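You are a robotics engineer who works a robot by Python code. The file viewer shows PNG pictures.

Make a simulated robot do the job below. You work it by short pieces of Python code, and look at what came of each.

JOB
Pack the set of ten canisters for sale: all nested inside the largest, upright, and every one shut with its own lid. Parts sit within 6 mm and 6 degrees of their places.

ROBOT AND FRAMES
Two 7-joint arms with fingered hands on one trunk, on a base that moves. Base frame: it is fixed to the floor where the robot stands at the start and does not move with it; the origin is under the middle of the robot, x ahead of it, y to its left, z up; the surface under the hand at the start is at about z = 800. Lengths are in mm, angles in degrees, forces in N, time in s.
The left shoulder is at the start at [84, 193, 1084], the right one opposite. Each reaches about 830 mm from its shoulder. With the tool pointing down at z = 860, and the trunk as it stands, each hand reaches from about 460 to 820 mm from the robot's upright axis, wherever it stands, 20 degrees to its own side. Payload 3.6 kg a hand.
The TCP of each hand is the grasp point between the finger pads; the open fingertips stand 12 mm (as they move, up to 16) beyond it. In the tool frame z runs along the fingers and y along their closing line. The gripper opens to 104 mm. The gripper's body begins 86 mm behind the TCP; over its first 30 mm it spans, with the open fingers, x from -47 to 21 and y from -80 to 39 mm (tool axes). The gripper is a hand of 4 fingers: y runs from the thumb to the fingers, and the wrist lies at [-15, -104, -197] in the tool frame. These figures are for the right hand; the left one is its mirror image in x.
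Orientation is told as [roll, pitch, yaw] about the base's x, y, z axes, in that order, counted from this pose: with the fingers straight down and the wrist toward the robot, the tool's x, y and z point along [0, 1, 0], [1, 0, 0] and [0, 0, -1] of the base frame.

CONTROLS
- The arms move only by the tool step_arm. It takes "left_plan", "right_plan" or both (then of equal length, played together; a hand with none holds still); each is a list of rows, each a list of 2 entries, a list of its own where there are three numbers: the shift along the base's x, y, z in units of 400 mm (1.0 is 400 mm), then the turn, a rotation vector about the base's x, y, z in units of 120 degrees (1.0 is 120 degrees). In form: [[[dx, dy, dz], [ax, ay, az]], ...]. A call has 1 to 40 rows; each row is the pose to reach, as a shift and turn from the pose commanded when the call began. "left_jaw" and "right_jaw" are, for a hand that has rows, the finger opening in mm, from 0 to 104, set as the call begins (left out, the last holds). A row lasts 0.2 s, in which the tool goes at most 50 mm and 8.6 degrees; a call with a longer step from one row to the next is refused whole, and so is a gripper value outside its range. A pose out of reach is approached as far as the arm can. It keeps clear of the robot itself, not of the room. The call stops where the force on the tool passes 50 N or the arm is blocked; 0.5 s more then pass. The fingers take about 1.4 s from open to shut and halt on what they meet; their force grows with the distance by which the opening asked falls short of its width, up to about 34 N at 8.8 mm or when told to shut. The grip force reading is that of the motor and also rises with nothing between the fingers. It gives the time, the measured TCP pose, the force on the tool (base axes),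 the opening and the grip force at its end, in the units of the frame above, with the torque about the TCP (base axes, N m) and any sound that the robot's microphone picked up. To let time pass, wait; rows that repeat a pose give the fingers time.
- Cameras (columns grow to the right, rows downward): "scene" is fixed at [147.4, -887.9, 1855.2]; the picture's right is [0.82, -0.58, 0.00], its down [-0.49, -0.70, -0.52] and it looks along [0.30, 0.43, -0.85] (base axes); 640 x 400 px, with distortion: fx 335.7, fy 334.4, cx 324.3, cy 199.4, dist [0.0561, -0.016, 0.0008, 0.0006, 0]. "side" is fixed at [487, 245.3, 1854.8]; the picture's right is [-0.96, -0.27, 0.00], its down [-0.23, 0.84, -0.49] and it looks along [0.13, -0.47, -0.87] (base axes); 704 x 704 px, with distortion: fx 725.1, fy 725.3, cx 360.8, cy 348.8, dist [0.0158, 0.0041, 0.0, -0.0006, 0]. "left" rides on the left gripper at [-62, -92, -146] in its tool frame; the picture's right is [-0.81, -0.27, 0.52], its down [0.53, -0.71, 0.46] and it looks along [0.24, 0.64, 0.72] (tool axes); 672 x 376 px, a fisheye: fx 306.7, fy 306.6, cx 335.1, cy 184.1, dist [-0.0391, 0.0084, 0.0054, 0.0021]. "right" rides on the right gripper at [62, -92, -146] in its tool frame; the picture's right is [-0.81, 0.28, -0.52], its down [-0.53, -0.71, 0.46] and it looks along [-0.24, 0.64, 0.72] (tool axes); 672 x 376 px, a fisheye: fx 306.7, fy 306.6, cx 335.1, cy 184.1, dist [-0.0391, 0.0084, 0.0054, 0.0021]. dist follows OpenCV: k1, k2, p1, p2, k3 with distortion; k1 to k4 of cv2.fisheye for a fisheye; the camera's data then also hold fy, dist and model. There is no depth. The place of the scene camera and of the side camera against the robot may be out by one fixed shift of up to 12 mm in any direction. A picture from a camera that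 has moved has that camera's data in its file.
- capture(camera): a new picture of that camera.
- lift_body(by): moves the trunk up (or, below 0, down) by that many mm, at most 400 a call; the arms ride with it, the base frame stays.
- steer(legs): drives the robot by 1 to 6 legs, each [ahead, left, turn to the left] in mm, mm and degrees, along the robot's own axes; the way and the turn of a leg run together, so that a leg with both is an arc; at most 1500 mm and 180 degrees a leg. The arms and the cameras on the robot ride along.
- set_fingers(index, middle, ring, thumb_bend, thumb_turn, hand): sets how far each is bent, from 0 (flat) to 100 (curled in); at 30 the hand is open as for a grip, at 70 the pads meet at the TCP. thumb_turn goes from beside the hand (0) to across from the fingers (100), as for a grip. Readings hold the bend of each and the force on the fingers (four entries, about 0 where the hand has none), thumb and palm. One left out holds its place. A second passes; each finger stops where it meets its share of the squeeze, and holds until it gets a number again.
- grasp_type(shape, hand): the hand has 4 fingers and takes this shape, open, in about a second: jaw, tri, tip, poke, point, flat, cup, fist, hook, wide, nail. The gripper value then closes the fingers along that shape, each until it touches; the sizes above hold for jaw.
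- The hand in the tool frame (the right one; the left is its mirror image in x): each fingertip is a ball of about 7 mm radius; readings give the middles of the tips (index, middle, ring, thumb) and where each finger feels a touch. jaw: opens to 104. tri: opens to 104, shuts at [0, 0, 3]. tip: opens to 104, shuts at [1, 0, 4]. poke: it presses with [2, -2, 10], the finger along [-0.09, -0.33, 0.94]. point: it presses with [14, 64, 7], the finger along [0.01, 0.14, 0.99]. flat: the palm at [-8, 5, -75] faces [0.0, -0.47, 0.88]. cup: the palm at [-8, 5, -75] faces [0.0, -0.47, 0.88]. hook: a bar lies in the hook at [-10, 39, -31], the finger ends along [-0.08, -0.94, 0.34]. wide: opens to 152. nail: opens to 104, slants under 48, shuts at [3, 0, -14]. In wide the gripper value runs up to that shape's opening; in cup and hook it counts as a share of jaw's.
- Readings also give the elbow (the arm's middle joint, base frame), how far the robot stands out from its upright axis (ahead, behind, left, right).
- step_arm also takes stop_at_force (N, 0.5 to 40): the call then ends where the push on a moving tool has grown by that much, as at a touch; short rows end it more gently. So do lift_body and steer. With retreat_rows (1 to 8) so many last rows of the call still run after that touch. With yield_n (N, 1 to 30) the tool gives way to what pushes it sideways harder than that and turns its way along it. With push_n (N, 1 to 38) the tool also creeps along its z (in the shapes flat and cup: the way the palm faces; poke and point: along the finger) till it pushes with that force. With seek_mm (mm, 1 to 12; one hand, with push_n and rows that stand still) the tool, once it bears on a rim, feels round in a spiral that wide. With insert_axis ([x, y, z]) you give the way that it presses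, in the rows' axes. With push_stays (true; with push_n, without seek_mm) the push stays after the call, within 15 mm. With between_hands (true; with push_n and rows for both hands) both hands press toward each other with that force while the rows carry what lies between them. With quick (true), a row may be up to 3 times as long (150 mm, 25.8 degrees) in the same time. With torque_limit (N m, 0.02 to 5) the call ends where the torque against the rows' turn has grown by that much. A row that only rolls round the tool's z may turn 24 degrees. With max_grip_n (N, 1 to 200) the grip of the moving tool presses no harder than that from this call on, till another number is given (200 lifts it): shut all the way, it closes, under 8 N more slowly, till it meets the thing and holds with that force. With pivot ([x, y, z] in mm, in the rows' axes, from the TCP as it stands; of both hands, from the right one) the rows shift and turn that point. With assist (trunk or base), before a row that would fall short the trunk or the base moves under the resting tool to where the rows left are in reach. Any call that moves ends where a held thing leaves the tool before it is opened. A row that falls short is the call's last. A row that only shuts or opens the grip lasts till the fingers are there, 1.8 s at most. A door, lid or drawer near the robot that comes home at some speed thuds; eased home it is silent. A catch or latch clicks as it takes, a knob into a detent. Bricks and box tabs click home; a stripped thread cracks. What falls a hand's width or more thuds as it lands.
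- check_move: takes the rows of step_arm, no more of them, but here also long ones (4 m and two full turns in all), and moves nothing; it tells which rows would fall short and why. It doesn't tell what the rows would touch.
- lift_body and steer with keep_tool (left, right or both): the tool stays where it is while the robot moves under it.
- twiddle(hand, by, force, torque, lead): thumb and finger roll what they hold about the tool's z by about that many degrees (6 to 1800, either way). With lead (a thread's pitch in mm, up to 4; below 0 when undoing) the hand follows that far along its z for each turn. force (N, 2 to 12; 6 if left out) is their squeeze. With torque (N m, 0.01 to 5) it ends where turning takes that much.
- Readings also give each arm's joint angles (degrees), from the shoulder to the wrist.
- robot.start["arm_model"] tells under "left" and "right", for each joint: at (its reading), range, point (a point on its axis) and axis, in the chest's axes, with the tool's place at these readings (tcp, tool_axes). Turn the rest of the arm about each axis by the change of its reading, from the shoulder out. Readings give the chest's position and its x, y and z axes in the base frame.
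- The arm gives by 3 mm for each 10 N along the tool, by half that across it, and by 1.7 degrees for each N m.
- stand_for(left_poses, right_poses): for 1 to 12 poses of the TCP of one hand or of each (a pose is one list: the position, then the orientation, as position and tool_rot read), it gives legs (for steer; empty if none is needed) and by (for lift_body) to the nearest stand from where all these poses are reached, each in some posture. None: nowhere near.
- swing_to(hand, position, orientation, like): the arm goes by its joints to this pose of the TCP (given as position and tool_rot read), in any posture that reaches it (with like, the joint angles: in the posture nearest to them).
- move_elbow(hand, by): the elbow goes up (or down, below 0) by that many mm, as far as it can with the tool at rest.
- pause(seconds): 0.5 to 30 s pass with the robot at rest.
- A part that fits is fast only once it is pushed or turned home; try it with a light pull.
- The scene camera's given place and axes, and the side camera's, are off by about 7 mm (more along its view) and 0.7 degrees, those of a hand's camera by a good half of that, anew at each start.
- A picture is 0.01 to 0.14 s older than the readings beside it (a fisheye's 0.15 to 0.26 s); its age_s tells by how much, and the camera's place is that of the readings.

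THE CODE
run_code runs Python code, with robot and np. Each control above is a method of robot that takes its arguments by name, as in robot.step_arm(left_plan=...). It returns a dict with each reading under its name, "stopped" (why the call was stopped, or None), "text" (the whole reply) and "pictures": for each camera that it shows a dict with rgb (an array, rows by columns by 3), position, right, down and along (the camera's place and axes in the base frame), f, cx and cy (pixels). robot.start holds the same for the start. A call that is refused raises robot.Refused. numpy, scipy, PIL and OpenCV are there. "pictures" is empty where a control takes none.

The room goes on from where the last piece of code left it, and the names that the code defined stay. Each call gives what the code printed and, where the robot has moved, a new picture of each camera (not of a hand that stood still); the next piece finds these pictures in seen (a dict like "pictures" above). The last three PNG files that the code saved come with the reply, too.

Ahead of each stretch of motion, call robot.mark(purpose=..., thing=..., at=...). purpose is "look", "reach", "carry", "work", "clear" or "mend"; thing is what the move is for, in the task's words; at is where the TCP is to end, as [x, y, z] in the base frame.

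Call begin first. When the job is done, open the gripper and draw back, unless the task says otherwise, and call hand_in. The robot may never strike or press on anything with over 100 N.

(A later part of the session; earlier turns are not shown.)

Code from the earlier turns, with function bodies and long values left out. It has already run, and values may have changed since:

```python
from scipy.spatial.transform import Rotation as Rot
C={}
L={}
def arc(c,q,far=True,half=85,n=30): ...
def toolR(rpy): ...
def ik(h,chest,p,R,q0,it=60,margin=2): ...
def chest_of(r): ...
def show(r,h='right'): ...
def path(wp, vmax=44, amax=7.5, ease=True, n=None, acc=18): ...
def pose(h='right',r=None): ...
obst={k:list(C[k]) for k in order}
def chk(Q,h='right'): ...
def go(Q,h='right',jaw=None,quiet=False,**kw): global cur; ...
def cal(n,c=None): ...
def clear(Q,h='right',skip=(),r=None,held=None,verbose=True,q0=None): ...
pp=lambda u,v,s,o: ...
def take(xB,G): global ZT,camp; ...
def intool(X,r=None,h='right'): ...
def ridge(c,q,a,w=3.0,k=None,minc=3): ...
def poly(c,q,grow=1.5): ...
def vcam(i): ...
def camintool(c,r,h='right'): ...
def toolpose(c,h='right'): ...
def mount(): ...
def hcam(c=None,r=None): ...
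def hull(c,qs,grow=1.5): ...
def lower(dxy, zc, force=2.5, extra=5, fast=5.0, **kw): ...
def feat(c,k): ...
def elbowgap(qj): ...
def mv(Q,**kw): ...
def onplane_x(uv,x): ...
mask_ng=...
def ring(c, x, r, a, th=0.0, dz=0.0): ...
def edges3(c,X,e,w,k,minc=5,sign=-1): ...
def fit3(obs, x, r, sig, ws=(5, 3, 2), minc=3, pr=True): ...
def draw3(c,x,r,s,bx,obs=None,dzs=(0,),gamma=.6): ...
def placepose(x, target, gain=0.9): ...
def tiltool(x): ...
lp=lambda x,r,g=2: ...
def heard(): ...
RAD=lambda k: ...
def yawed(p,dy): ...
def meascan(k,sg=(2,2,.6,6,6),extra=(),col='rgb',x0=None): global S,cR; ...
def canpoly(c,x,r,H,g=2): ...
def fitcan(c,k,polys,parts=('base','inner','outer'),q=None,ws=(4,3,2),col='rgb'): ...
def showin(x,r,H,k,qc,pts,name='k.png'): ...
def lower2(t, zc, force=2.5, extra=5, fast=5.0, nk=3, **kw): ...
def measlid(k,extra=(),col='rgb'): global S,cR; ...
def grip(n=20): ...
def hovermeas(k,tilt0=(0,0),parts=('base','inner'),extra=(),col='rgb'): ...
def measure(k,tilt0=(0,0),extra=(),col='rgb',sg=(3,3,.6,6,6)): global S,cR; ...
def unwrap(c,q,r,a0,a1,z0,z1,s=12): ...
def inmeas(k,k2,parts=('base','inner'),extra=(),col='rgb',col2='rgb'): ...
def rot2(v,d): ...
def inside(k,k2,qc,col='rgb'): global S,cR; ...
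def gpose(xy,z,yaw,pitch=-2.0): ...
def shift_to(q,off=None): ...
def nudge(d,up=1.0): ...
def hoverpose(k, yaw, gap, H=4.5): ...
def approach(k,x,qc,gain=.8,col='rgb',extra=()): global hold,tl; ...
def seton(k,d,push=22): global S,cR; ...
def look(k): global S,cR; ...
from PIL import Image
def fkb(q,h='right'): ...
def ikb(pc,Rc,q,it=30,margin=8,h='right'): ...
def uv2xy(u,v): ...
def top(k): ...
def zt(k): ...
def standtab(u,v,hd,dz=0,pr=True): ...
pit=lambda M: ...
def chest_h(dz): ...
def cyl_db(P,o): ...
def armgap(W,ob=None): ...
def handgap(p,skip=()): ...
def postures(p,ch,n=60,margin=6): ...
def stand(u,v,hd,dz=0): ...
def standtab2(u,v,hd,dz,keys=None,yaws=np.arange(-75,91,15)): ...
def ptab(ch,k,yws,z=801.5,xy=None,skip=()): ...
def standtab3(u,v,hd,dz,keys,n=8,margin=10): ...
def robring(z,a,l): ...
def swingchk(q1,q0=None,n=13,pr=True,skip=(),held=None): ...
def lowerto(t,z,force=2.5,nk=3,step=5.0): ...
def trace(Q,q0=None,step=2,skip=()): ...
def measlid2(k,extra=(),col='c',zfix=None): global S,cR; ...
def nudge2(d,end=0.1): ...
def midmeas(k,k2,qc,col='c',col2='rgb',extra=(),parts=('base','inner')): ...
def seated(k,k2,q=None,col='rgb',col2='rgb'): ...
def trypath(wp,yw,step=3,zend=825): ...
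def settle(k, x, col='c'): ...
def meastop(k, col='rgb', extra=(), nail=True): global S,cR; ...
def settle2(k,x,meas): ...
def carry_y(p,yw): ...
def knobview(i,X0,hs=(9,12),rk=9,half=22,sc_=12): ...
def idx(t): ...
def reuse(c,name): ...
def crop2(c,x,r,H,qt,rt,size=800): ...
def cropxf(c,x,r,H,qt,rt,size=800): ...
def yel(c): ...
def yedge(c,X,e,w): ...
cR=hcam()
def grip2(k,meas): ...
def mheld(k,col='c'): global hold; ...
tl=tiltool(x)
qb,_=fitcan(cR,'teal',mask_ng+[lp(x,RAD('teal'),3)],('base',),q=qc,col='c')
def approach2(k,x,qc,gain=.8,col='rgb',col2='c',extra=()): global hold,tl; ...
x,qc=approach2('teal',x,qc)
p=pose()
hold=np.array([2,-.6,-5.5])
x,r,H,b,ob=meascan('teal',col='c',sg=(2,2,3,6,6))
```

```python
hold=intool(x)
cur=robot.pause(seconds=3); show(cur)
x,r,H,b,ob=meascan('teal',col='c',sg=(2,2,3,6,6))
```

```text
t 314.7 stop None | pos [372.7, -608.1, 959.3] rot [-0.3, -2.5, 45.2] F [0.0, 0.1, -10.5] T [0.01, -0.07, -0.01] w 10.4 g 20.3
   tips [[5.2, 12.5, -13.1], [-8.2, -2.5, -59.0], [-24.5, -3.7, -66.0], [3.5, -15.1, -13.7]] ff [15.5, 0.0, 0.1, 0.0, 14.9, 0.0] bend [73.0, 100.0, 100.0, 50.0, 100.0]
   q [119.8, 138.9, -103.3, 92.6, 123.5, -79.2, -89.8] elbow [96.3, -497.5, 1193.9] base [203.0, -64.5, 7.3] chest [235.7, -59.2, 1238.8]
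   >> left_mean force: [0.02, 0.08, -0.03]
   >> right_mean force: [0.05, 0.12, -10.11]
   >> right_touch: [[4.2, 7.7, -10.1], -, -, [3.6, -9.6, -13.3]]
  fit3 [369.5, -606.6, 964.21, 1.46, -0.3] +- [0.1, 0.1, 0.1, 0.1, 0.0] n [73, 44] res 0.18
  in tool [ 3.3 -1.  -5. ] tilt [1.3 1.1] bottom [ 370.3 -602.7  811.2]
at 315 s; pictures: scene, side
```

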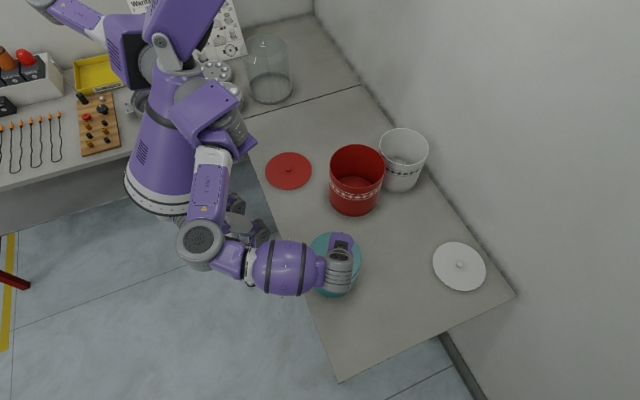

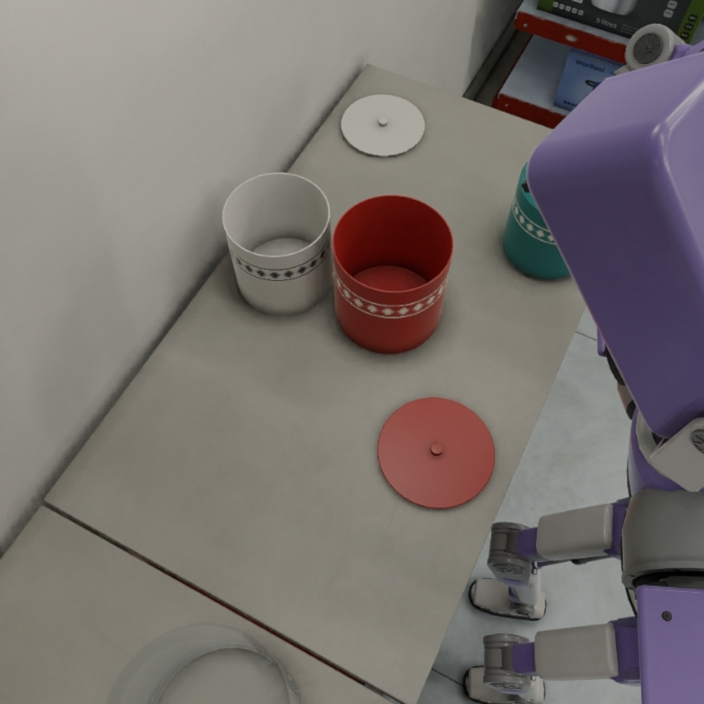

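```python
hold=intool(x); p=pose(); obst.pop('teal',None)
mj=lambda s:(lambda u:u**3*(10-15*u+6*u*u))(np.clip(s,0,1))
def lowcarry(p,end,n=20,dz=10,bulge=(0,-12)):
    s=np.arange(1,n+1)/n; u=mj(s); Q=np.tile(p,(n,1)); Q[:,:2]+=np.outer(u,np.array(end)-p[:2])+np.outer(4*u*(1-u),bulge); Q[:,2]+=dz*mj(s*3); return Q
Q1=lowcarry(p,(702,-600))
def hop(p,t,ztop,n=24,vz=.62,h0=.36):
    s=np.arange(1,n+1)/n; Q=np.tile(p,(n,1)); Q[:,2]+=(ztop-p[2])*mj(s/vz); u=mj((s-h0)/(1-h0)); Q[:,:2]+=np.outer(u,t[:2]-p[:2]); Q[:,3:]+=np.outer(u,t[3:]-p[3:]); return Q
R=toolR(p[3:]); t=np.r_[np.array([C['white'][0],C['white'][1],C['white'][2]+20+H])-R@hold,p[3:]]
Q2=hop(Q1[-1],t,t[2]); Q3=np.array([t-[0,0,d,0,0,0] for d in (50,100,150,185)])
clear(Q1,held=(77,149)); clear(np.vstack([Q1,Q2])[20:],held=(77,149),q0=trace(Q1,step=30)); trace(np.vstack([Q1,Q2,Q3]),step=6,skip=['white']); chk(np.vstack([Q1[::2],Q2[::2],Q3]))
print(np.round(Q2[:,:3]))
```

```text
rows 20 ikerr 0.3 {'hand': (79, 'white', 19), 'fore': (184, 'red', 19), 'upper': (236, 'red', 18), 'held': (41, 'red', 12)} q [ 121.   81. -121.   49.  147.  -67.  -86.] elbow [ 395. -539. 1229.]
0 [ 373 -608  960    0   -2   45] q [ 120  139 -103   92  124  -79  -90] elb [  97 -500 1195] e 0.0 arm 320 hand (167, 'red')
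19 [ 702 -600  969    0   -2   45] q [ 121   81 -121   49  147  -67  -86] elb [ 395 -539 1229] e 0.0 arm 184 hand (79, 'white')
rows 24 ikerr 0.3 {'hand': (80, 'white', 0), 'fore': (184, 'red', 0), 'upper': (236, 'red', 0), 'held': (12, 'red', 16)} q [ 141.   67. -114.   66.  125.  -67.  -44.] elbow [ 446. -506. 1291.]
0 [ 373 -608  960    0   -2   45] q [ 120  139 -103   92  124  -79  -90] elb [  97 -500 1195] e 0.0 arm 320 hand (167, 'red')
6 [ 450 -615  969    0   -2   45] q [ 121  127 -104   88  124  -76  -84] elb [ 151 -532 1197] e 0.0 arm 284 hand (121, 'red')
12 [ 625 -611  969    0   -2   45] q [ 126   98 -115   66  132  -68  -81] elb [ 308 -559 1215] e 0.0 arm 210 hand (83, 'red')
18 [ 702 -600  969    0   -2   45] q [ 122   81 -121   49  146  -67  -86] elb [ 394 -539 1229] e 0.0 arm 184 hand (105, 'red')
24 [ 702 -600 1006    0   -2   45] q [ 128   82 -119   51  139  -71  -80] elb [ 386 -542 1236] e 0.0 arm 206 hand (114, 'red')
30 [ 705 -595 1120    0   -2   45] q [ 144   80 -113   49  125  -85  -68] elb [ 390 -539 1263] e 0.0 arm 254 hand (182, 'red')
36 [ 760 -496 1139    0   -2   45] q [ 144   75 -113   63  124  -75  -53] elb [ 413 -527 1278] e 0.0 arm 254 hand (178, 'red')
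42 [ 802 -422 1139    0   -2   45] q [ 141   67 -114   66  125  -67  -44] elb [ 446 -506 1291] e 0.0 arm 252 hand (183, 'red')
47 [ 802 -422  954    0   -2   45] q [ 118   68 -116   67  135  -45  -60] elb [ 456 -506 1232] e 0.0 arm 124 hand (66, 'red')
check: every row is in reach
[[ 702. -600.  970.]
 [ 702. -600.  973.]
 [ 702. -600.  979.]
 [ 702. -600.  990.]
 [ 702. -600. 1006.]
 [ 702. -600. 1024.]
 [ 702. -600. 1045.]
 [ 702. -600. 1066.]
 [ 702. -600. 1087.]
 [ 703. -599. 1105.]
 [ 705. -595. 1120.]
 [ 709. -587. 1130.]
 [ 716. -575. 1137.]
 [ 725. -558. 1139.]
 [ 736. -539. 1139.]
 [ 748. -518. 1139.]
 [ 760. -496. 1139.]
 [ 772. -476. 1139.]
 [ 782. -457. 1139.]
 [ 791. -442. 1139.]
 [ 797. -432. 1139.]
 [ 800. -425. 1139.]
 [ 802. -422. 1139.]
 [ 802. -422. 1139.]]
at 315 s; pictures: scene, side
```

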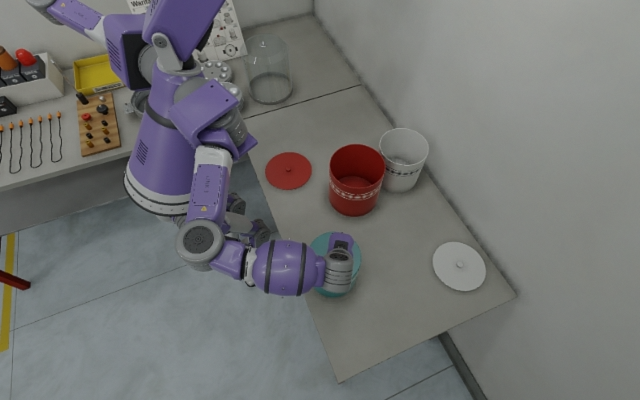

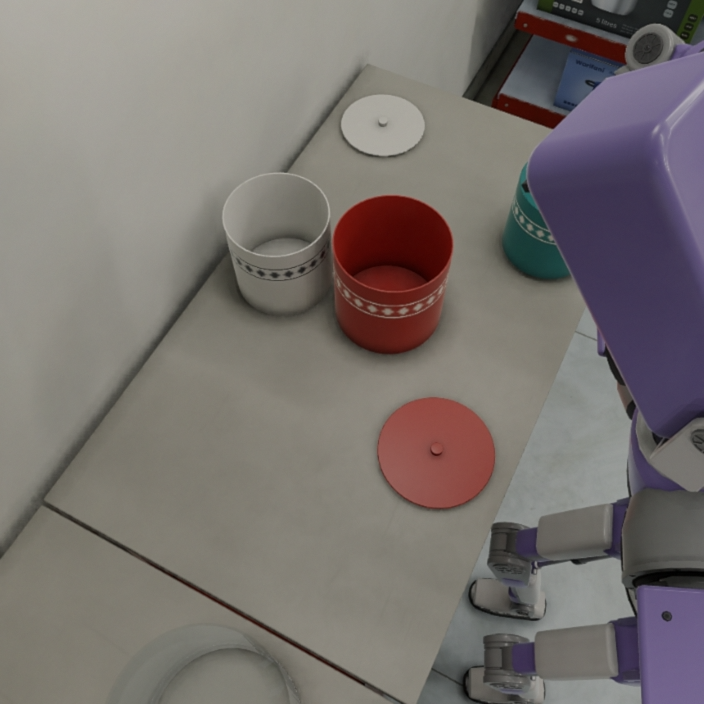

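```python
Q1=lowcarry(p,(712,-600),n=20)
clear(Q1,held=(77,149)); chk(Q1)
mv(np.vstack([Q1,Q1[-1:]]))
x,r,H,b,ob=meascan('teal',col='c',sg=(2,2,3,6,6))
```

```text
rows 20 ikerr 0.2 {'hand': (76, 'white', 18), 'fore': (181, 'red', 19), 'upper': (230, 'red', 19), 'held': (40, 'white', 18)} q [ 120.   78. -121.   45.  149.  -68.  -87.] elbow [ 408. -533. 1228.]
check: every row is in reach
t 319.6 stop stopped in row 21 (right hand): the held thing left the tool; the commanded pose is now the measured one | pos [713.8, -599.1, 976.7] rot [-0.5, -2.5, 45.3] F [0.3, -0.2, 0.0] T [0.0, -0.01, -0.01] w 0.0 g 4.1
   tips [[4.0, 5.5, -13.6], [-8.1, -3.3, -46.6], [-25.1, -6.7, -55.7], [3.6, -8.0, -14.7]] ff [0.1, 0.1, 0.1, 0.0, 0.0, 0.0] bend [76.0, 93.0, 95.0, 50.0, 100.0]
   q [114.8, 78.5, -111.1, 45.3, 144.0, -69.0, -84.9] elbow [405.1, -533.1, 1225.8] base [202.9, -64.5, 7.3] chest [234.8, -57.8, 1238.7]
Traceback (most recent call last):
  File "code176", line 4, in <module>
    mv(np.vstack([Q1,Q1[-1:]]))
    ~~^^^^^^^^^^^^^^^^^^^^^^^^^
  File "code50", line 4, in mv
    if r['stopped']: raise RuntimeError('stopped: '+r['stopped'])
                     ^^^^^^^^^^^^^^^^^^^^^^^^^^^^^^^^^^^^^^^^^^^^
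RuntimeError: stopped: stopped in row 21 (right hand): the held thing left the tool; the commanded pose is now the measured one
at 320 s; pictures: scene, right, side
```

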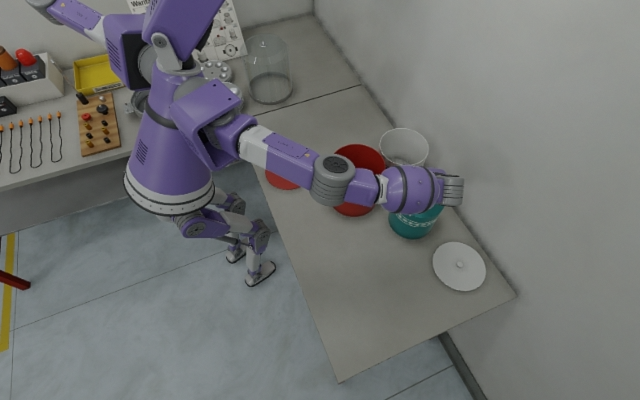

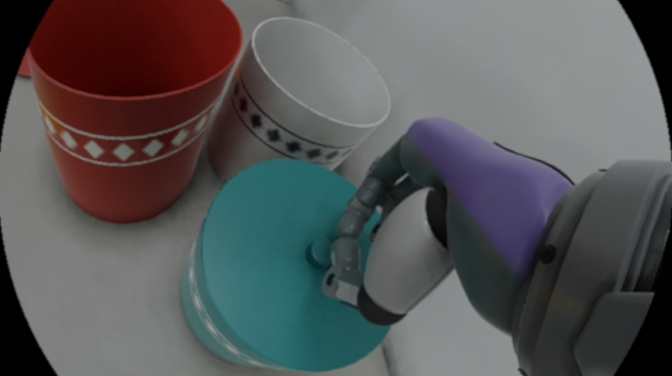

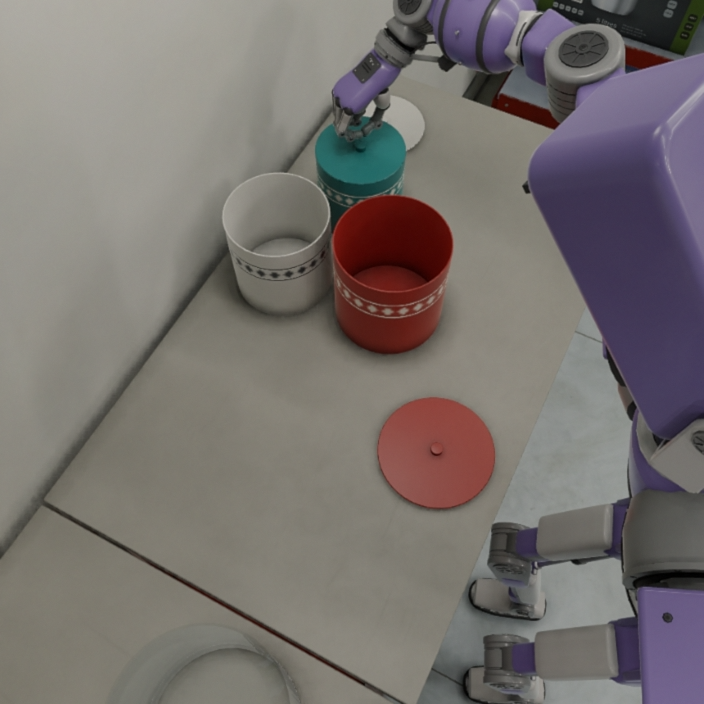

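```python
print(cur['text'])
C['teal'][:2]=[712,-599]
cR=hcam(); S=cal('side'); H=C['teal'][2]-ZT+2.3; x0=np.r_[C['teal'][:2],C['teal'][2]+2.3,0,0]
x,ob=fit3([(cR,'c',mask_ng,None,0,0),(cR,'c',mask_ng,arc(cR,x0,False,70,50),0,H-.5)],x0,RAD('teal'),[8,8,3,.5,.5],ws=(10,6,3,2))
print(intool(x)); showin(x,RAD('teal'),H,'teal',np.r_[x[:2],C['teal'][2]],np.vstack([o[2] for o in ob])); C['teal'][:2]=x[:2]
```

```text
time: 319.6
left_position: [378.0, 598.8, 1198.5]
left_tool_rot: [0.0, 0.0, 64.4]
left_force: [0.1, -0.1, 0.6]
left_torque: [-0.01, 0.01, 0.01]
left_width: 104.0
left_grasp_force: 0.0
left_shape: jaw
left_bend: [30.0, 30.0, 30.0, 30.0, 97.0]
left_finger forces: [0.0, 0.1, 0.1, 0.1, 0.0, 0.1]
left_fingertips: [[-6.4, 58.1, 2.5], [11.0, 59.0, 3.9], [27.6, 59.9, -0.1], [0.9, -59.1, 1.6]]
left_joint angles: [91.7, 119.6, -49.8, 102.6, 79.3, -82.4, 43.4]
left_elbow: [73.5, 402.3, 1294.4]
right_position: [713.8, -599.1, 976.7]
right_tool_rot: [-0.5, -2.5, 45.3]
right_force: [0.3, -0.2, 0.0]
right_torque: [0.0, -0.01, -0.01]
right_width: 0.0
right_grasp_force: 4.1
right_shape: nail
right_bend: [76.0, 93.0, 95.0, 50.0, 100.0]
right_finger forces: [0.1, 0.1, 0.1, 0.0, 0.0, 0.0]
right_fingertips: [[4.0, 5.5, -13.6], [-8.1, -3.3, -46.6], [-25.1, -6.7, -55.7], [3.6, -8.0, -14.7]]
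right_joint angles: [114.8, 78.5, -111.1, 45.3, 144.0, -69.0, -84.9]
right_elbow: [405.1, -533.1, 1225.8]
right joints allow a turn about the tool's z of: [200.0, -10.0]
trunk travel left (down, up): [-460.0, 77.0]
robot x, y, heading: [202.9, -64.5, 7.3]
stands out: [491.0, 260.0, 711.0, 738.0]
chest position: [234.8, -57.8, 1238.7]
chest axes: [[0.9196, 0.1196, -0.3743], [-0.1291, 0.9916, -0.0001], [0.3711, 0.0484, 0.9273]]
stopped in row 21 (right hand): the held thing left the tool; the commanded pose is now the measured one
  fit3 [711.11, -596.77, 956.23, -0.02, -0.05] +- [0.1, 0.1, 0.1, 0.1, 0.0] n [80, 44] res 0.15
[ 3.7 -1.1 20.4]
at 320 s; pictures: k.png
```

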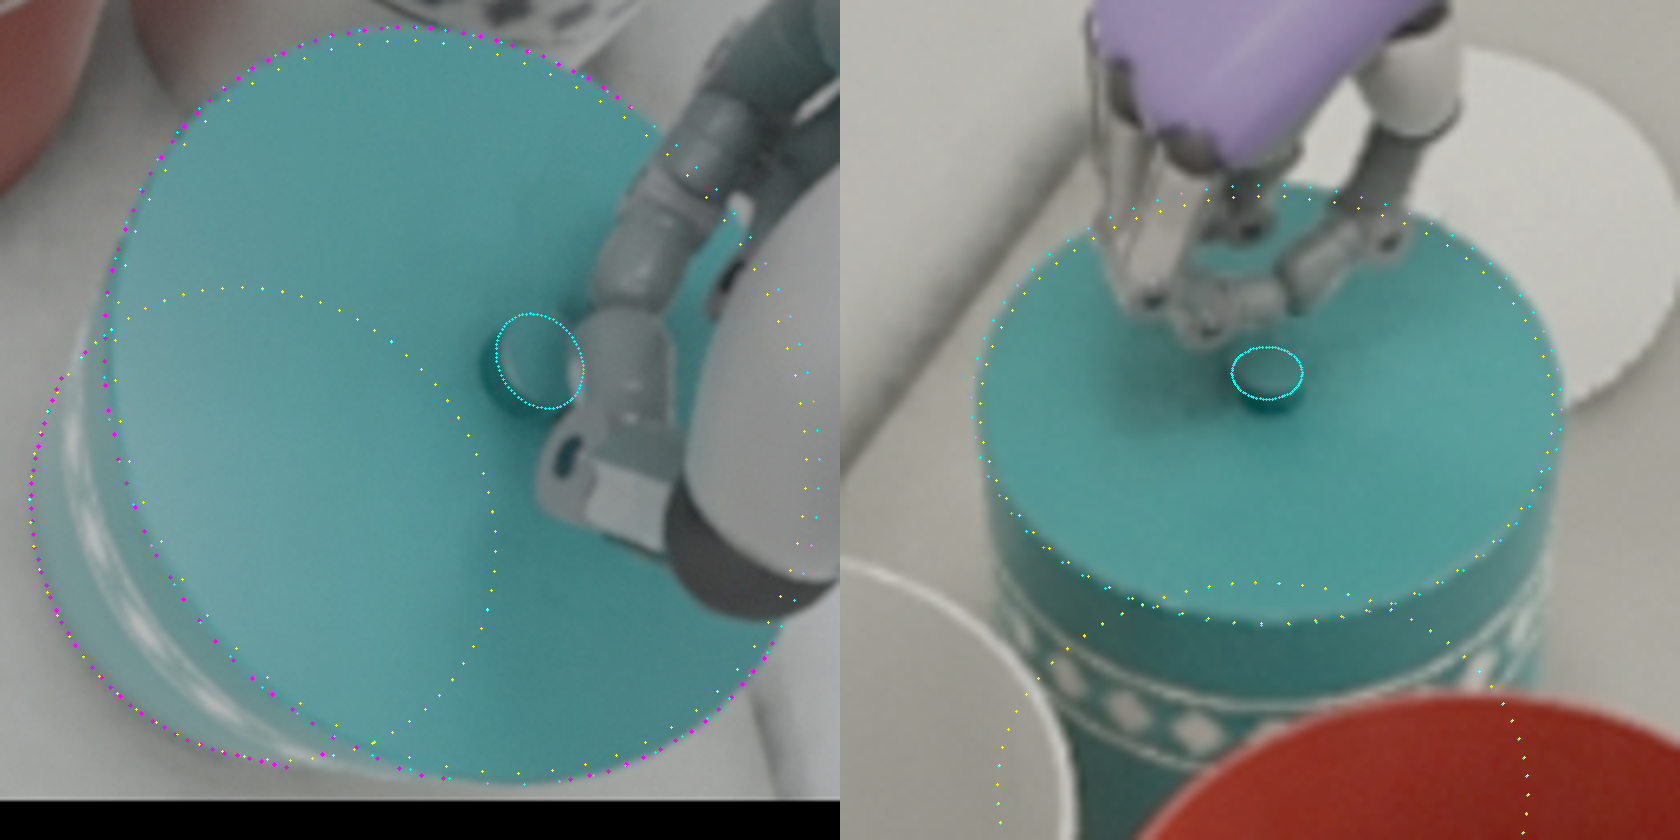

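```python
obst['teal']=[C['teal'][0],C['teal'][1],C['teal'][2]+2.3,76.]
print(obst)
chR=(lambda cp,cM,b:(Rot.from_euler('z',-b[2],degrees=True).apply(cp-[b[0],b[1],0]),Rot.from_euler('z',-b[2],degrees=True).as_matrix()@cM))(*chest_of(cur),cur['robot x, y, heading']); print(chR[0],pit(chR[1]))
def chest_h(dz): return chR[0]+[-dz*.27,0,dz],Rot.from_euler('y',pit(chR[1])-dz*.095,degrees=True).as_matrix()
W_,R_,T_=C['white'][:2],C['red'][:2],C['teal'][:2]
KP={'w_lo':(*W_,926),'w_hi':(*W_,1131),'r_hi':(*R_,1156),'r_lo':(*R_,928),'t_lo':(*T_,950),'t_hi':(*T_,1156),'wlid':(*L['white'][:2],801.5),'rlid':(*L['red'][:2],801.5)}
YW=np.arange(-60,121,15); HG={k:list(YW) for k in KP}
ob_keep=dict(obst); obst={k:obst[k] for k in ('red','jar')}
HG['rlid']=[y for y in YW if handgap(np.r_[KP['rlid'],0,-2,y])[0]>=25]
out=[]
for u in (170,200,230):
  for v in (-150,-220,-290):
    for hd in (-25,-12,0,10):
        r_=standtab3(u,v,hd,0,list(KP)); out.append((sum(min(len(a),5) for a in r_.values())+3*sum(len(a)>0 for a in r_.values()),(u,v,hd),r_))
obst=ob_keep
out.sort(key=lambda a:-a[0])
for s,st,r_ in out[:12]: print(s,st,' '.join('%s:%s'%(k,'%d..%d'%(min(a),max(a)) if a else '--') for k,a in r_.items()))
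```

```text
{'white': [np.float64(798.9779069770563), np.float64(-420.4356677085179), np.float64(971.2876886486589), np.float64(82.49465634187035)], 'red': [np.float64(607.5174351800162), np.float64(-403.312773270456), np.float64(988.2259498097699), np.float64(89.50429897884256)], 'jar': [660, 280, 1020, 110], 'teal': [np.float64(711.1076331382607), np.float64(-596.7669616765693), np.float64(956.6494274875479), 76.0]}
[  32.5    2.6 1238.7] 21.98029624981797
64 (170, -290, 10) w_lo:-60..60 w_hi:-60..60 r_hi:-60..120 r_lo:-60..120 t_lo:-60..90 t_hi:-60..90 wlid:-60..0 rlid:-45..60
64 (200, -290, 0) w_lo:-60..60 w_hi:-60..60 r_hi:-60..120 r_lo:-60..120 t_lo:-60..90 t_hi:-60..90 wlid:-60..0 rlid:-15..60
64 (200, -290, 10) w_lo:-60..75 w_hi:-60..75 r_hi:-60..120 r_lo:-60..120 t_lo:-60..105 t_hi:-60..105 wlid:-60..15 rlid:-30..60
64 (230, -220, 0) w_lo:-60..75 w_hi:-60..75 r_hi:-60..120 r_lo:-60..120 t_lo:-60..105 t_hi:-60..90 wlid:-60..0 rlid:-30..60
64 (230, -290, -12) w_lo:-45..45 w_hi:-45..60 r_hi:-60..120 r_lo:-60..120 t_lo:-60..90 t_hi:-60..75 wlid:-60..0 rlid:0..60
64 (230, -290, 0) w_lo:-60..75 w_hi:-60..75 r_hi:-60..120 r_lo:-60..120 t_lo:-60..105 t_hi:-60..105 wlid:-60..15 rlid:0..60
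63 (200, -220, 0) w_lo:-60..60 w_hi:-60..60 r_hi:-60..120 r_lo:-60..120 t_lo:-60..75 t_hi:-60..75 wlid:-60..-15 rlid:-45..60
63 (200, -220, 10) w_lo:-60..75 w_hi:-60..75 r_hi:-60..120 r_lo:-60..120 t_lo:-60..105 t_hi:-60..90 wlid:-60..-15 rlid:-30..60
63 (230, -150, 10) w_lo:-60..90 w_hi:-60..90 r_hi:30..120 r_lo:-60..120 t_lo:-60..105 t_hi:-60..90 wlid:-60..-15 rlid:-15..75
63 (230, -220, -12) w_lo:-60..60 w_hi:-60..60 r_hi:-60..120 r_lo:-60..120 t_lo:-60..75 t_hi:-60..75 wlid:-60..-15 rlid:-15..75
63 (230, -220, 10) w_lo:-60..90 w_hi:-60..90 r_hi:-45..120 r_lo:-60..120 t_lo:-60..120 t_hi:-60..105 wlid:-60..0 rlid:-15..30
63 (230, -290, 10) w_lo:-60..90 w_hi:-60..90 r_hi:-60..120 r_lo:-60..120 t_lo:-60..120 t_hi:-60..105 wlid:-60..30 rlid:-15..30
at 320 s; pictures: none, as the robot has not moved
```

```python
from PIL import Image
for c in ['scene','side']:
    r=robot.capture(camera=c)
    Image.fromarray(r['pictures'][c]['rgb']).save(f'/tmp/{c}_now.png')
print(r['text'][:3000])
print(C); print(L); print(obst)
```

```text
taken
{'red': [np.float64(607.5174351800162), np.float64(-403.312773270456), np.float64(988.2259498097699), np.float64(89.50429897884256)], 'white': [np.float64(798.9779069770563), np.float64(-420.4356677085179), np.float64(971.2876886486589), np.float64(82.49465634187035)], 'teal': [np.float64(711.1076331382607), np.float64(-596.7669616765693), np.float64(954.3494274875479), np.float64(75.48501370489815)], 'yellow': [np.float64(873.4827628308062), np.float64(-254.97578540136826), np.float64(937.4111663264368), np.float64(68.47537106792595)], 'purple': [np.float64(526.5448242860562), np.float64(40.00122107736048), np.float64(920.472905165326), np.float64(61.465728430953746)], 'orange': [np.float64(679.2201360739056), np.float64(35.40732273330838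), np.float64(903.5346440042149), np.float64(54.45608579398154)], 'blue': [np.float64(563.0195617188951), np.float64(-853.436266010702), np.float64(886.5963828431039), np.float64(47.44644315700934)], 'pink': [728.2, -106.8, np.float64(869.658121681993), np.float64(40.43680052003714)], 'green': [685.0, -624.0, np.float64(852.719860520882), np.float64(33.427157883064936)], 'cream': [517.4, -697.4, np.float64(835.781599359771), np.float64(26.417515246092734)]}
{'red': [np.float64(471.85366669959325), np.float64(-170.0993264399154), np.float64(807.8581989098741), np.float64(89.91029774188577)], 'white': [np.float64(722.6927049751698), np.float64(-814.2026051513704), np.float64(807.8581989098741), np.float64(82.90065510491357)], 'teal': [np.float64(888.4449721084275), np.float64(-53.40374583151827), np.float64(807.8581989098741), np.float64(75.89101246794137)], 'yellow': [np.float64(393.32485088433197), np.float64(-420.8232383501309), np.float64(807.8581989098741), np.float64(68.88136983096916)], 'purple': [np.float64(537.669464122954), np.float64(-571.5759571396816), np.float64(807.8581989098741), np.float64(61.87172719399696)], 'orange': [np.float64(714.480786002846), np.float64(-242.06162951143887), np.float64(807.8581989098741), np.float64(54.86208455702476)], 'blue': [np.float64(367.5529391786664), np.float64(-816.7346923661619), np.float64(807.8581989098741), np.float64(47.852441920052556)], 'pink': [np.float64(798.0876632036882), np.float64(-573.156314217081), np.float64(807.8581989098741), np.float64(40.84279928308035)], 'green': [np.float64(596.7627166344141), np.float64(-76.99612581866248), np.float64(807.8581989098741), np.float64(33.83315664610815)], 'cream': [np.float64(613.9990710016051), np.float64(-173.76777423165527), np.float64(807.5581989098741), np.float64(26.8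)]}
{'white': [np.float64(798.9779069770563), np.float64(-420.4356677085179), np.float64(971.2876886486589), np.float64(82.49465634187035)], 'red': [np.float64(607.5174351800162), np.float64(-403.312773270456), np.float64(988.2259498097699), np.float64(89.50429897884256)], 'jar': [660, 280, 1020, 110], 'teal': [np.float64(711.1076331382607), np.float64(-596.7669616765693), np.float64(956.6494274875479), 76.0]}
at 320 s; pictures: scene_now.png, side_now.png
```

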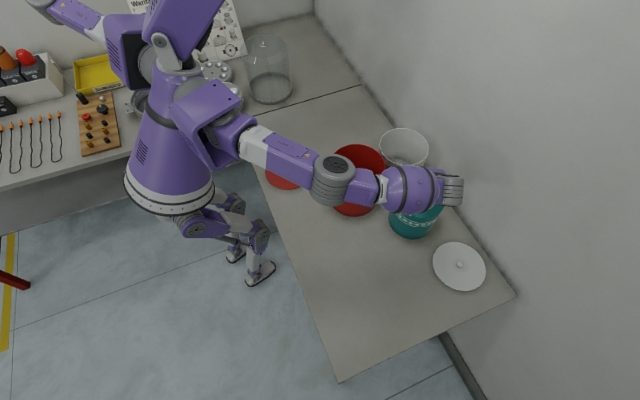

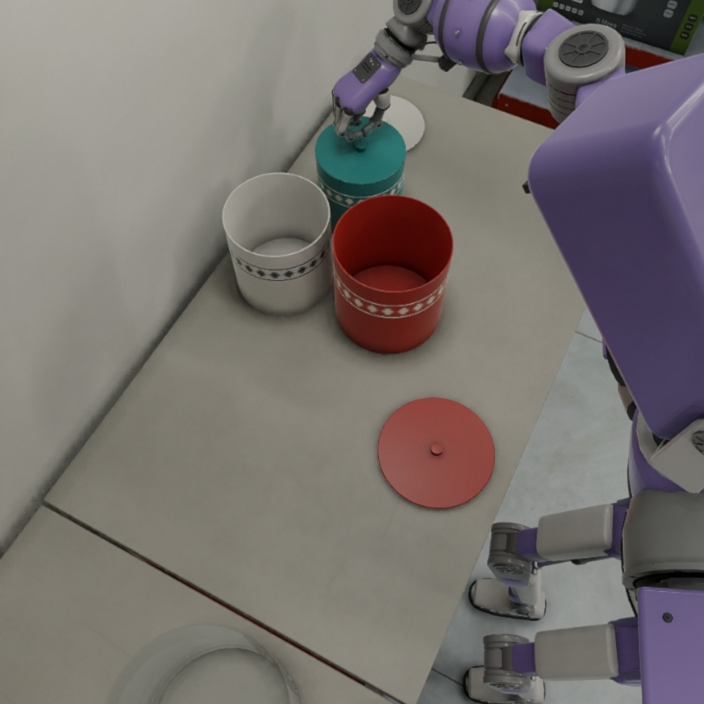

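```python
def simseq(ch,q,wps,n=6,pr=True):
    out=[]
    for a,b in zip(wps[:-1],wps[1:]):
        em=0;gm=1e9;dm=1e9
        for s in np.linspace(0,1,n+1)[1:]:
            p=np.array(a)+s*(np.array(b)-np.array(a)); q,e,pts=ik('right',ch,p[:3],toolR(p[3:]),q,it=30,margin=0); em=max(em,e); gm=min(gm,armgap(pts[None])[0]); dm=min(dm,np.linalg.norm(pts[5]-pts[1]))
        if pr: print(np.round(b).astype(int),'q',np.round(q).astype(int),'elb',np.round(pts[3]).astype(int),'e %.1f'%em,'gap %d'%gm,'d %d'%dm)
        out.append(q.copy())
    return out
print([ (j['range']) for j in robot.start['arm_model']['right']['joints']] if 'joints' in robot.start['arm_model']['right'] else robot.start['arm_model']['right'])
```

```text
{'at': [-1.17, 85.91, 99.3, 116.14, 101.72, -115.17, 24.54], 'range': [[-66.0, 170.0], [-23.0, 147.0], [-147.0, 147.0], [2.0, 144.0], [-164.0, 164.0], [-115.0, 115.0], [-172.0, 172.0]], 'point': [[20.0, -124.6, 0.0], [20.0, -192.6, 0.0], [19.9, -286.0, -6.7], [15.4, -505.9, 6.6], [1.9, -498.2, 102.0], [-22.8, -424.5, 281.7], [29.0, -424.5, 263.4]], 'axis': [[0.0, -1.0, 0.0], [-0.9998, 0.0, 0.0204], [-0.0015, -0.9975, -0.0713], [-0.9899, 0.0115, -0.1411], [-0.1264, 0.3763, 0.9178], [0.1388, -0.9094, 0.392], [0.9427, 0.0001, -0.3335]], 'slides': [False, False, False, False, False, False, False], 'tcp': [173.1, -409.5, 174.9], 'tool_axes': [[-0.0003, 1.0, -0.0005], [0.8337, 0.0005, 0.5522], [0.5522, -0.0002, -0.8337]]}
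at 320 s; pictures: none, as the robot has not moved
```

```python
def seq(y1,y2):
    W_=C['white'];R_=C['red'];T_=C['teal']
    return [np.array(w,float) for w in [[714,-599,1040,0,0,y1*.5+22],[W_[0],W_[1],1020,0,0,y1],[W_[0],W_[1],925,0,0,y1],[W_[0],W_[1],1131,0,0,y1],[R_[0],R_[1],1131,0,0,y1],[R_[0],R_[1],928,0,0,y1],[R_[0],R_[1],1040,0,0,y1],[T_[0],T_[1],1020,0,0,y2],[T_[0],T_[1],974,0,0,y2],[T_[0],T_[1],1160,0,0,y2],[R_[0],R_[1],1160,0,0,y2],[R_[0],R_[1],979,0,0,y2]]]
q0=np.array(cur['right_joint angles']); p0=pose()
ob_all=dict(obst)
for nm,(u_,v_,hd_) in {'here':(212,-21,7.3),'A':(200,-290,10),'B':(215,-250,0)}.items():
    q=q0.copy(); p1=np.array([714,-599,1040,0,0,20.])
    q=simseq(chest_of(cur),q,[p0,p1],pr=False)[-1]
    for s in np.linspace(0,1,9)[1:]:
        ch=stand(212+s*(u_-212),-21+s*(v_+21),7.3+s*(hd_-7.3)); q,e,pts=ik('right',ch,p1[:3],toolR(p1[3:]),q,it=30,margin=0)
    print(nm,'after drive',np.round(q),round(e,1),ch[0])
    for y1,y2 in((0,0),(30,30)):
        print(' yaws',y1,y2); simseq(ch,q,[p1]+seq(y1,y2)[1:])
print(chest_of(cur)[0],stand(212,-21,7.3)[0])
```

```text
here after drive [ 131.   90. -108.   69.  112.  -61.  -39.] 0.0 [ 234.7  -58.6 1238.7]
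 yaws 0 0
[ 799 -420 1020    0    0    0] q [ 128   75 -112   92   75  -50   32] elb [ 421 -525 1250] e 0.0 gap 176 d 457
[ 799 -420  925    0    0    0] q [ 117   71 -117   89   68  -36   40] elb [ 438 -516 1229] e 0.0 gap 82 d 458
[ 799 -420 1131    0    0    0] q [ 139   73 -106   89   82  -65   25] elb [ 423 -521 1277] e 0.0 gap 116 d 457
[ 608 -403 1131    0    0    0] q [149 103 -99 132  80 -85  35] elb [ 285 -559 1201] e 0.0 gap 243 d 299
[ 608 -403  928    0    0    0] q [ 136  108 -132  131   46  -51   46] elb [ 255 -556 1183] e 0.0 gap 85 d 283
[ 608 -403 1040    0    0    0] q [ 141  109 -111  135   66  -70   37] elb [ 254 -556 1185] e 0.0 gap 104 d 283
[ 711 -597 1020    0    0    0] q [ 141   95 -119   82   91  -53   -6] elb [ 322 -557 1218] e 0.1 gap 188 d 316
[ 711 -597  974    0    0    0] q [ 137   94 -124   81   94  -44   -7] elb [ 326 -557 1217] e 0.2 gap 164 d 491
[ 711 -597 1160    0    0    0] q [ 151   89 -105   77   89  -77   -6] elb [ 346 -553 1245] e 0.0 gap 189 d 491
[ 608 -403 1160    0    0    0] q [ 155  101 -100  129   83  -90   35] elb [ 299 -559 1208] e 0.0 gap 262 d 309
[ 608 -403  979    0    0    0] q [ 142  111 -125  134   56  -62   39] elb [ 247 -554 1172] e 0.0 gap 136 d 283
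 yaws 30 30
[ 799 -420 1020    0    0   30] q [ 126   73 -111   79  109  -48  -23] elb [ 431 -520 1249] e 0.0 gap 176 d 499
[ 799 -420  925    0    0   30] q [ 113   70 -113   75  116  -35  -31] elb [ 446 -512 1223] e 0.0 gap 89 d 499
[ 799 -420 1131    0    0   30] q [ 138   71 -107   76  108  -64  -20] elb [ 432 -515 1280] e 0.0 gap 122 d 499
[ 608 -403 1131    0    0   30] q [ 149  104 -101  121   98  -79   -3] elb [ 283 -559 1198] e 0.0 gap 244 d 345
[ 608 -403  928    0    0   30] q [ 138  109 -131  121   80  -44   -9] elb [ 254 -555 1179] e 0.0 gap 85 d 331
[ 608 -403 1040    0    0   30] q [ 143  110 -112  125   90  -65   -7] elb [ 255 -556 1181] e 0.0 gap 104 d 331
[ 711 -597 1020    0    0   30] q [ 142   86 -126   63  124  -62  -56] elb [ 362 -549 1238] e 0.2 gap 191 d 366
[ 711 -597  974    0    0   30] q [ 135   85 -130   61  133  -55  -63] elb [ 370 -547 1234] e 0.2 gap 164 d 543
[ 711 -597 1160    0    0   30] q [ 156   81 -118   56  114  -82  -48] elb [ 379 -541 1274] e 0.0 gap 195 d 542
[ 608 -403 1160    0    0   30] q [ 167  102 -111  119   99  -87   -1] elb [ 303 -557 1194] e 0.2 gap 256 d 354
[ 608 -403  979    0    0   30] q [ 156  115 -132  123   81  -63  -10] elb [ 248 -545 1138] e 0.0 gap 136 d 331
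A after drive [ 129.   77. -109.  101.   83.  -51.   17.] 0.0 [ 165.7 -317.5 1238.7]
 yaws 0 0
[ 799 -420 1020    0    0    0] q [ 123   41 -110   85   66  -58   65] elb [ 497 -640 1270] e 0.0 gap 177 d 429
[ 799 -420  925    0    0    0] q [ 113   38 -113   81   57  -50   72] elb [ 505 -628 1226] e 0.0 gap 82 d 482
[ 799 -420 1131    0    0    0] q [ 133   40 -106   82   76  -68   56] elb [ 488 -637 1317] e 0.0 gap 116 d 482
[ 608 -403 1131    0    0    0] q [ 143   53 -105  129   74  -83   86] elb [ 439 -700 1334] e 0.0 gap 273 d 313
[ 608 -403  928    0    0    0] q [ 118   49 -120  128   38  -72  104] elb [ 475 -682 1241] e 0.0 gap 85 d 298
[ 608 -403 1040    0    0    0] q [ 133   53 -113  132   58  -78   95] elb [ 455 -697 1297] e 0.0 gap 104 d 298
[ 711 -597 1020    0    0    0] q [ 134   75 -118  107   65  -55   52] elb [ 372 -776 1258] e 0.0 gap 189 d 307
[ 711 -597  974    0    0    0] q [ 128   74 -121  106   59  -49   57] elb [ 379 -772 1249] e 0.1 gap 164 d 404
[ 711 -597 1160    0    0    0] q [ 148   72 -110  102   80  -73   41] elb [ 372 -769 1295] e 0.0 gap 192 d 403
[ 608 -403 1160    0    0    0] q [ 149   52 -107  126   79  -83   84] elb [ 430 -698 1355] e 0.0 gap 313 d 323
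[ 608 -403  979    0    0    0] q [ 128   50 -120  131   47  -73  101] elb [ 468 -687 1277] e 0.0 gap 136 d 298
 yaws 30 30
[ 799 -420 1020    0    0   30] q [ 121   45 -108   79   88  -45   18] elb [ 488 -659 1262] e 0.0 gap 181 d 435
[ 799 -420  925    0    0   30] q [ 112   42 -111   75   82  -34   21] elb [ 496 -647 1220] e 0.0 gap 89 d 499
[ 799 -420 1131    0    0   30] q [ 131   43 -104   76   95  -57   14] elb [ 482 -654 1306] e 0.0 gap 122 d 499
[ 608 -403 1131    0    0   30] q [ 143   62 -106  126   82  -65   49] elb [ 412 -735 1315] e 0.0 gap 273 d 324
[ 608 -403  928    0    0   30] q [ 117   59 -119  126   41  -49   68] elb [ 441 -723 1234] e 0.0 gap 85 d 309
[ 608 -403 1040    0    0   30] q [ 134   62 -114  130   64  -56   57] elb [ 422 -735 1283] e 0.0 gap 104 d 309
[ 711 -597 1020    0    0   30] q [ 132   76 -117   97   94  -45    0] elb [ 366 -779 1254] e 0.0 gap 195 d 324
[ 711 -597  974    0    0   30] q [ 127   75 -120   96   92  -38    0] elb [ 373 -776 1245] e 0.1 gap 164 d 440
[ 711 -597 1160    0    0   30] q [ 146   73 -109   92  101  -66   -1] elb [ 369 -772 1289] e 0.0 gap 195 d 440
[ 608 -403 1160    0    0   30] q [ 150   60 -109  124   87  -65   46] elb [ 407 -732 1334] e 0.0 gap 314 d 333
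[ 608 -403  979    0    0   30] q [ 128   60 -120  128   51  -50   64] elb [ 434 -728 1266] e 0.0 gap 136 d 309
B after drive [ 129.   67. -111.   96.   90.  -47.   10.] 0.0 [ 189.8 -287.2 1238.7]
 yaws 0 0
[ 799 -420 1020    0    0    0] q [ 124   32 -112   83   69  -54   62] elb [ 483 -623 1280] e 0.0 gap 177 d 444
[ 799 -420  925    0    0    0] q [ 115   30 -115   79   60  -47   69] elb [ 493 -612 1231] e 0.0 gap 82 d 489
[ 799 -420 1131    0    0    0] q [ 134   32 -107   80   81  -63   52] elb [ 471 -620 1328] e 0.0 gap 116 d 488
[ 608 -403 1131    0    0    0] q [ 146   47 -108  128   76  -76   83] elb [ 406 -690 1353] e 0.0 gap 277 d 316
[ 608 -403  928    0    0    0] q [ 120   43 -122  127   38  -68  102] elb [ 454 -674 1252] e 0.0 gap 85 d 301
[ 608 -403 1040    0    0    0] q [ 136   46 -116  131   59  -71   93] elb [ 428 -687 1315] e 0.0 gap 104 d 301
[ 711 -597 1020    0    0    0] q [ 135   64 -122  103   70  -49   48] elb [ 360 -750 1279] e 0.0 gap 189 d 313
[ 711 -597  974    0    0    0] q [ 130   63 -124  102   64  -43   53] elb [ 369 -747 1265] e 0.1 gap 164 d 420
[ 711 -597 1160    0    0    0] q [ 149   62 -116   98   86  -64   37] elb [ 351 -743 1323] e 0.0 gap 192 d 419
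[ 608 -403 1160    0    0    0] q [ 154   46 -112  126   82  -73   80] elb [ 392 -684 1381] e 0.0 gap 317 d 326
[ 608 -403  979    0    0    0] q [ 132   43 -125  130   47  -66  101] elb [ 445 -674 1300] e 0.0 gap 136 d 301
 yaws 30 30
[ 799 -420 1020    0    0   30] q [ 121   36 -108   76   93  -43   12] elb [ 476 -640 1265] e 0.0 gap 181 d 451
[ 799 -420  925    0    0   30] q [ 112   33 -111   72   88  -33   13] elb [ 484 -629 1219] e 0.3 gap 89 d 508
[ 799 -420 1131    0    0   30] q [ 130   35 -104   73  100  -55    8] elb [ 469 -635 1311] e 0.0 gap 122 d 507
[ 608 -403 1131    0    0   30] q [ 144   55 -108  125   85  -59   43] elb [ 382 -721 1331] e 0.0 gap 275 d 331
[ 608 -403  928    0    0   30] q [ 118   53 -119  124   43  -45   63] elb [ 418 -712 1239] e 0.0 gap 85 d 316
[ 608 -403 1040    0    0   30] q [ 135   55 -116  128   67  -51   53] elb [ 397 -721 1298] e 0.0 gap 104 d 316
[ 711 -597 1020    0    0   30] q [ 131   65 -118   92  102  -42   -8] elb [ 358 -753 1267] e 0.0 gap 195 d 334
[ 711 -597  974    0    0   30] q [ 125   64 -119   91  101  -36   -9] elb [ 365 -750 1254] e 0.1 gap 164 d 458
[ 711 -597 1160    0    0   30] q [ 144   63 -112   87  109  -61   -8] elb [ 355 -745 1310] e 0.0 gap 195 d 457
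[ 608 -403 1160    0    0   30] q [ 152   54 -112  122   92  -58   41] elb [ 373 -715 1357] e 0.0 gap 317 d 340
[ 608 -403  979    0    0   30] q [ 131   53 -123  127   53  -45   61] elb [ 412 -713 1283] e 0.0 gap 136 d 316
[ 234.8  -57.8 1238.7] [ 234.7  -58.6 1238.7]
at 320 s; pictures: none, as the robot has not moved
```

```python
p0=pose(); q0=np.array(cur['right_joint angles'])
W_=C['white']
Q=path([p0,[722,-583,1015,0,-1,43],[770,-480,1035,0,0,35],[W_[0],W_[1],1035,0,0,30]],acc=14)
clear(Q); q=trace(Q); chk(Q)
p1=Q[-1]
for s in np.linspace(0,1,9)[1:]:
    ch=stand(212+s*(200-212),-21+s*(-290+21),7.3); q,e,pts=ik('right',ch,p1[:3],toolR(p1[3:]),q,it=30,margin=0)
print(np.round(q),e)
R_=C['red']
qs=simseq(ch,q,seq(30,30)[1:])
print('lids')
for yl,yr in((0,15),(15,30)):
    simseq(ch,qs[-1],[np.array(w,float) for w in [[R_[0],R_[1],979,0,0,30],[R_[0],R_[1],1040,0,0,30],[722,-814,980,0,0,yl],[722,-814,801,0,0,yl],[700,-740,1030,0,0,yl],[R_[0],R_[1],1030,0,0,yr],[R_[0],R_[1],970,0,0,yr],[R_[0],R_[1],1030,0,0,yr],[472,-170,1000,0,0,45],[472,-170,801,0,0,45],[472,-170,1020,0,0,45],[R_[0],R_[1],1020,0,0,30]]])
```

```text
rows 8 ikerr 0.2 {'hand': (39, 'teal', 0), 'fore': (177, 'teal', 0), 'upper': (232, 'red', 0)} q [ 130.   73. -114.   79.  110.  -50.  -23.] elbow [ 430. -519. 1257.]
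0 [ 716 -596  990    0   -2   45] q [ 118   79 -111   47  141  -70  -82] elb [ 403 -534 1230] e 0.0 arm 177 hand (39, 'teal')
2 [ 737 -550 1027    0    0   40] q [ 127   81 -111   61  127  -65  -61] elb [ 392 -538 1241] e 0.1 arm 200 hand (76, 'teal')
4 [ 772 -475 1035    0    0   35] q [ 130   78 -112   74  117  -56  -40] elb [ 406 -532 1249] e 0.0 arm 190 hand (70, 'white')
6 [ 794 -430 1035    0    0   31] q [ 130   74 -114   79  112  -50  -26] elb [ 425 -522 1255] e 0.0 arm 188 hand (70, 'white')
7 [ 799 -420 1035    0    0   30] q [ 130   73 -114   79  110  -50  -23] elb [ 430 -519 1257] e 0.2 arm 188 hand (70, 'white')
check: every row is in reach
[ 128.   38. -117.   76.   97.  -40.   16.] 0.015426293226944181
[ 799 -420  925    0    0   30] q [ 117   36 -121   72   91  -29   19] elb [ 496 -633 1239] e 0.3 gap 89 d 508
[ 799 -420 1131    0    0   30] q [ 136   38 -113   73  104  -51   11] elb [ 474 -644 1328] e 0.0 gap 122 d 507
[ 608 -403 1131    0    0   30] q [ 154   55 -120  124   85  -55   49] elb [ 396 -726 1355] e 0.0 gap 283 d 332
[ 608 -403  928    0    0   30] q [ 126   52 -129  124   40  -43   74] elb [ 446 -710 1264] e 0.0 gap 85 d 318
[ 608 -403 1040    0    0   30] q [ 145   54 -128  128   66  -48   61] elb [ 417 -722 1326] e 0.0 gap 104 d 318
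[ 711 -597 1020    0    0   30] q [ 143   69 -133   96  101  -39   -2] elb [ 369 -772 1283] e 0.0 gap 195 d 332
[ 711 -597  974    0    0   30] q [ 137   67 -134   94   99  -32   -2] elb [ 379 -768 1272] e 0.1 gap 164 d 447
[ 711 -597 1160    0    0   30] q [ 157   66 -126   90  109  -58   -4] elb [ 361 -766 1323] e 0.0 gap 195 d 446
[ 608 -403 1160    0    0   30] q [ 163   52 -126  122   93  -53   46] elb [ 382 -719 1385] e 0.0 gap 317 d 342
[ 608 -403  979    0    0   30] q [ 139   51 -135  127   50  -42   72] elb [ 436 -708 1312] e 0.0 gap 136 d 318
lids
[ 608 -403 1040    0    0   30] q [ 150   51 -134  128   65  -43   64] elb [ 415 -713 1346] e 0.2 gap 146 d 317
[ 722 -814  980    0    0    0] q [ 144   74 -145   71  109  -34   -5] elb [ 345 -788 1265] e 0.3 gap 193 d 330
[ 722 -814  801    0    0    0] q [  94   63 -118   49  143  -17  -36] elb [ 395 -751 1166] e 0.1 gap 127 d 526
[ 700 -740 1030    0    0    0] q [ 159   80 -145   92   84  -46   21] elb [ 313 -801 1267] e 0.3 gap 130 d 458
[ 608 -403 1030    0    0   15] q [ 148   47 -134  130   58  -53   86] elb [ 431 -694 1351] e 0.1 gap 187 d 308
[ 608 -403  970    0    0   15] q [ 138   45 -135  128   45  -53   94] elb [ 452 -686 1316] e 0.2 gap 127 d 308
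[ 608 -403 1030    0    0   15] q [ 149   47 -134  130   58  -53   87] elb [ 431 -694 1352] e 0.2 gap 137 d 307
[ 472 -170 1000    0    0   45] q [ 136    7 -117  126   53  -55   99] elb [ 500 -485 1347] e 0.0 gap 181 d 293
[ 472 -170  801    0    0   45] q [ 107    1 -133  109   21  -55  108] elb [ 513 -451 1183] e 0.0 gap 52 d 329
[ 472 -170 1020    0    0   45] q [ 140    8 -115  126   57  -54   97] elb [ 491 -489 1366] e 0.0 gap 76 d 322
[ 608 -403 1020    0    0   30] q [ 151   48 -140  128   60  -39   70] elb [ 422 -703 1353] e 0.0 gap 177 d 295
[ 608 -403 1040    0    0   30] q [ 150   51 -134  128   65  -43   64] elb [ 415 -713 1346] e 0.2 gap 146 d 317
[ 722 -814  980    0    0   15] q [ 137   72 -139   62  132  -40  -38] elb [ 357 -783 1259] e 0.2 gap 193 d 332
[ 722 -814  801    0    0   15] q [  88   58 -113   35  164  -33  -70] elb [ 407 -735 1146] e 0.1 gap 148 d 548
[ 700 -740 1030    0    0   15] q [ 159   79 -147   86  104  -44   -8] elb [ 317 -799 1271] e 0.2 gap 150 d 479
[ 608 -403 1030    0    0   30] q [ 150   50 -137  128   63  -42   66] elb [ 419 -709 1349] e 0.1 gap 187 d 318
[ 608 -403  970    0    0   30] q [ 139   49 -137  126   48  -41   75] elb [ 439 -704 1312] e 0.2 gap 127 d 318
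[ 608 -403 1030    0    0   30] q [ 151   50 -137  128   63  -41   67] elb [ 419 -708 1350] e 0.2 gap 137 d 317
[ 472 -170 1000    0    0   45] q [ 135    8 -116  126   53  -56   98] elb [ 501 -487 1342] e 0.0 gap 179 d 296
[ 472 -170  801    0    0   45] q [ 106    1 -132  109   21  -55  107] elb [ 513 -453 1181] e 0.0 gap 51 d 329
[ 472 -170 1020    0    0   45] q [ 139    8 -115  126   57  -55   97] elb [ 494 -491 1361] e 0.0 gap 75 d 322
[ 608 -403 1020    0    0   30] q [ 150   49 -138  128   60  -40   69] elb [ 422 -706 1348] e 0.0 gap 177 d 295
at 320 s; pictures: scene, side
```

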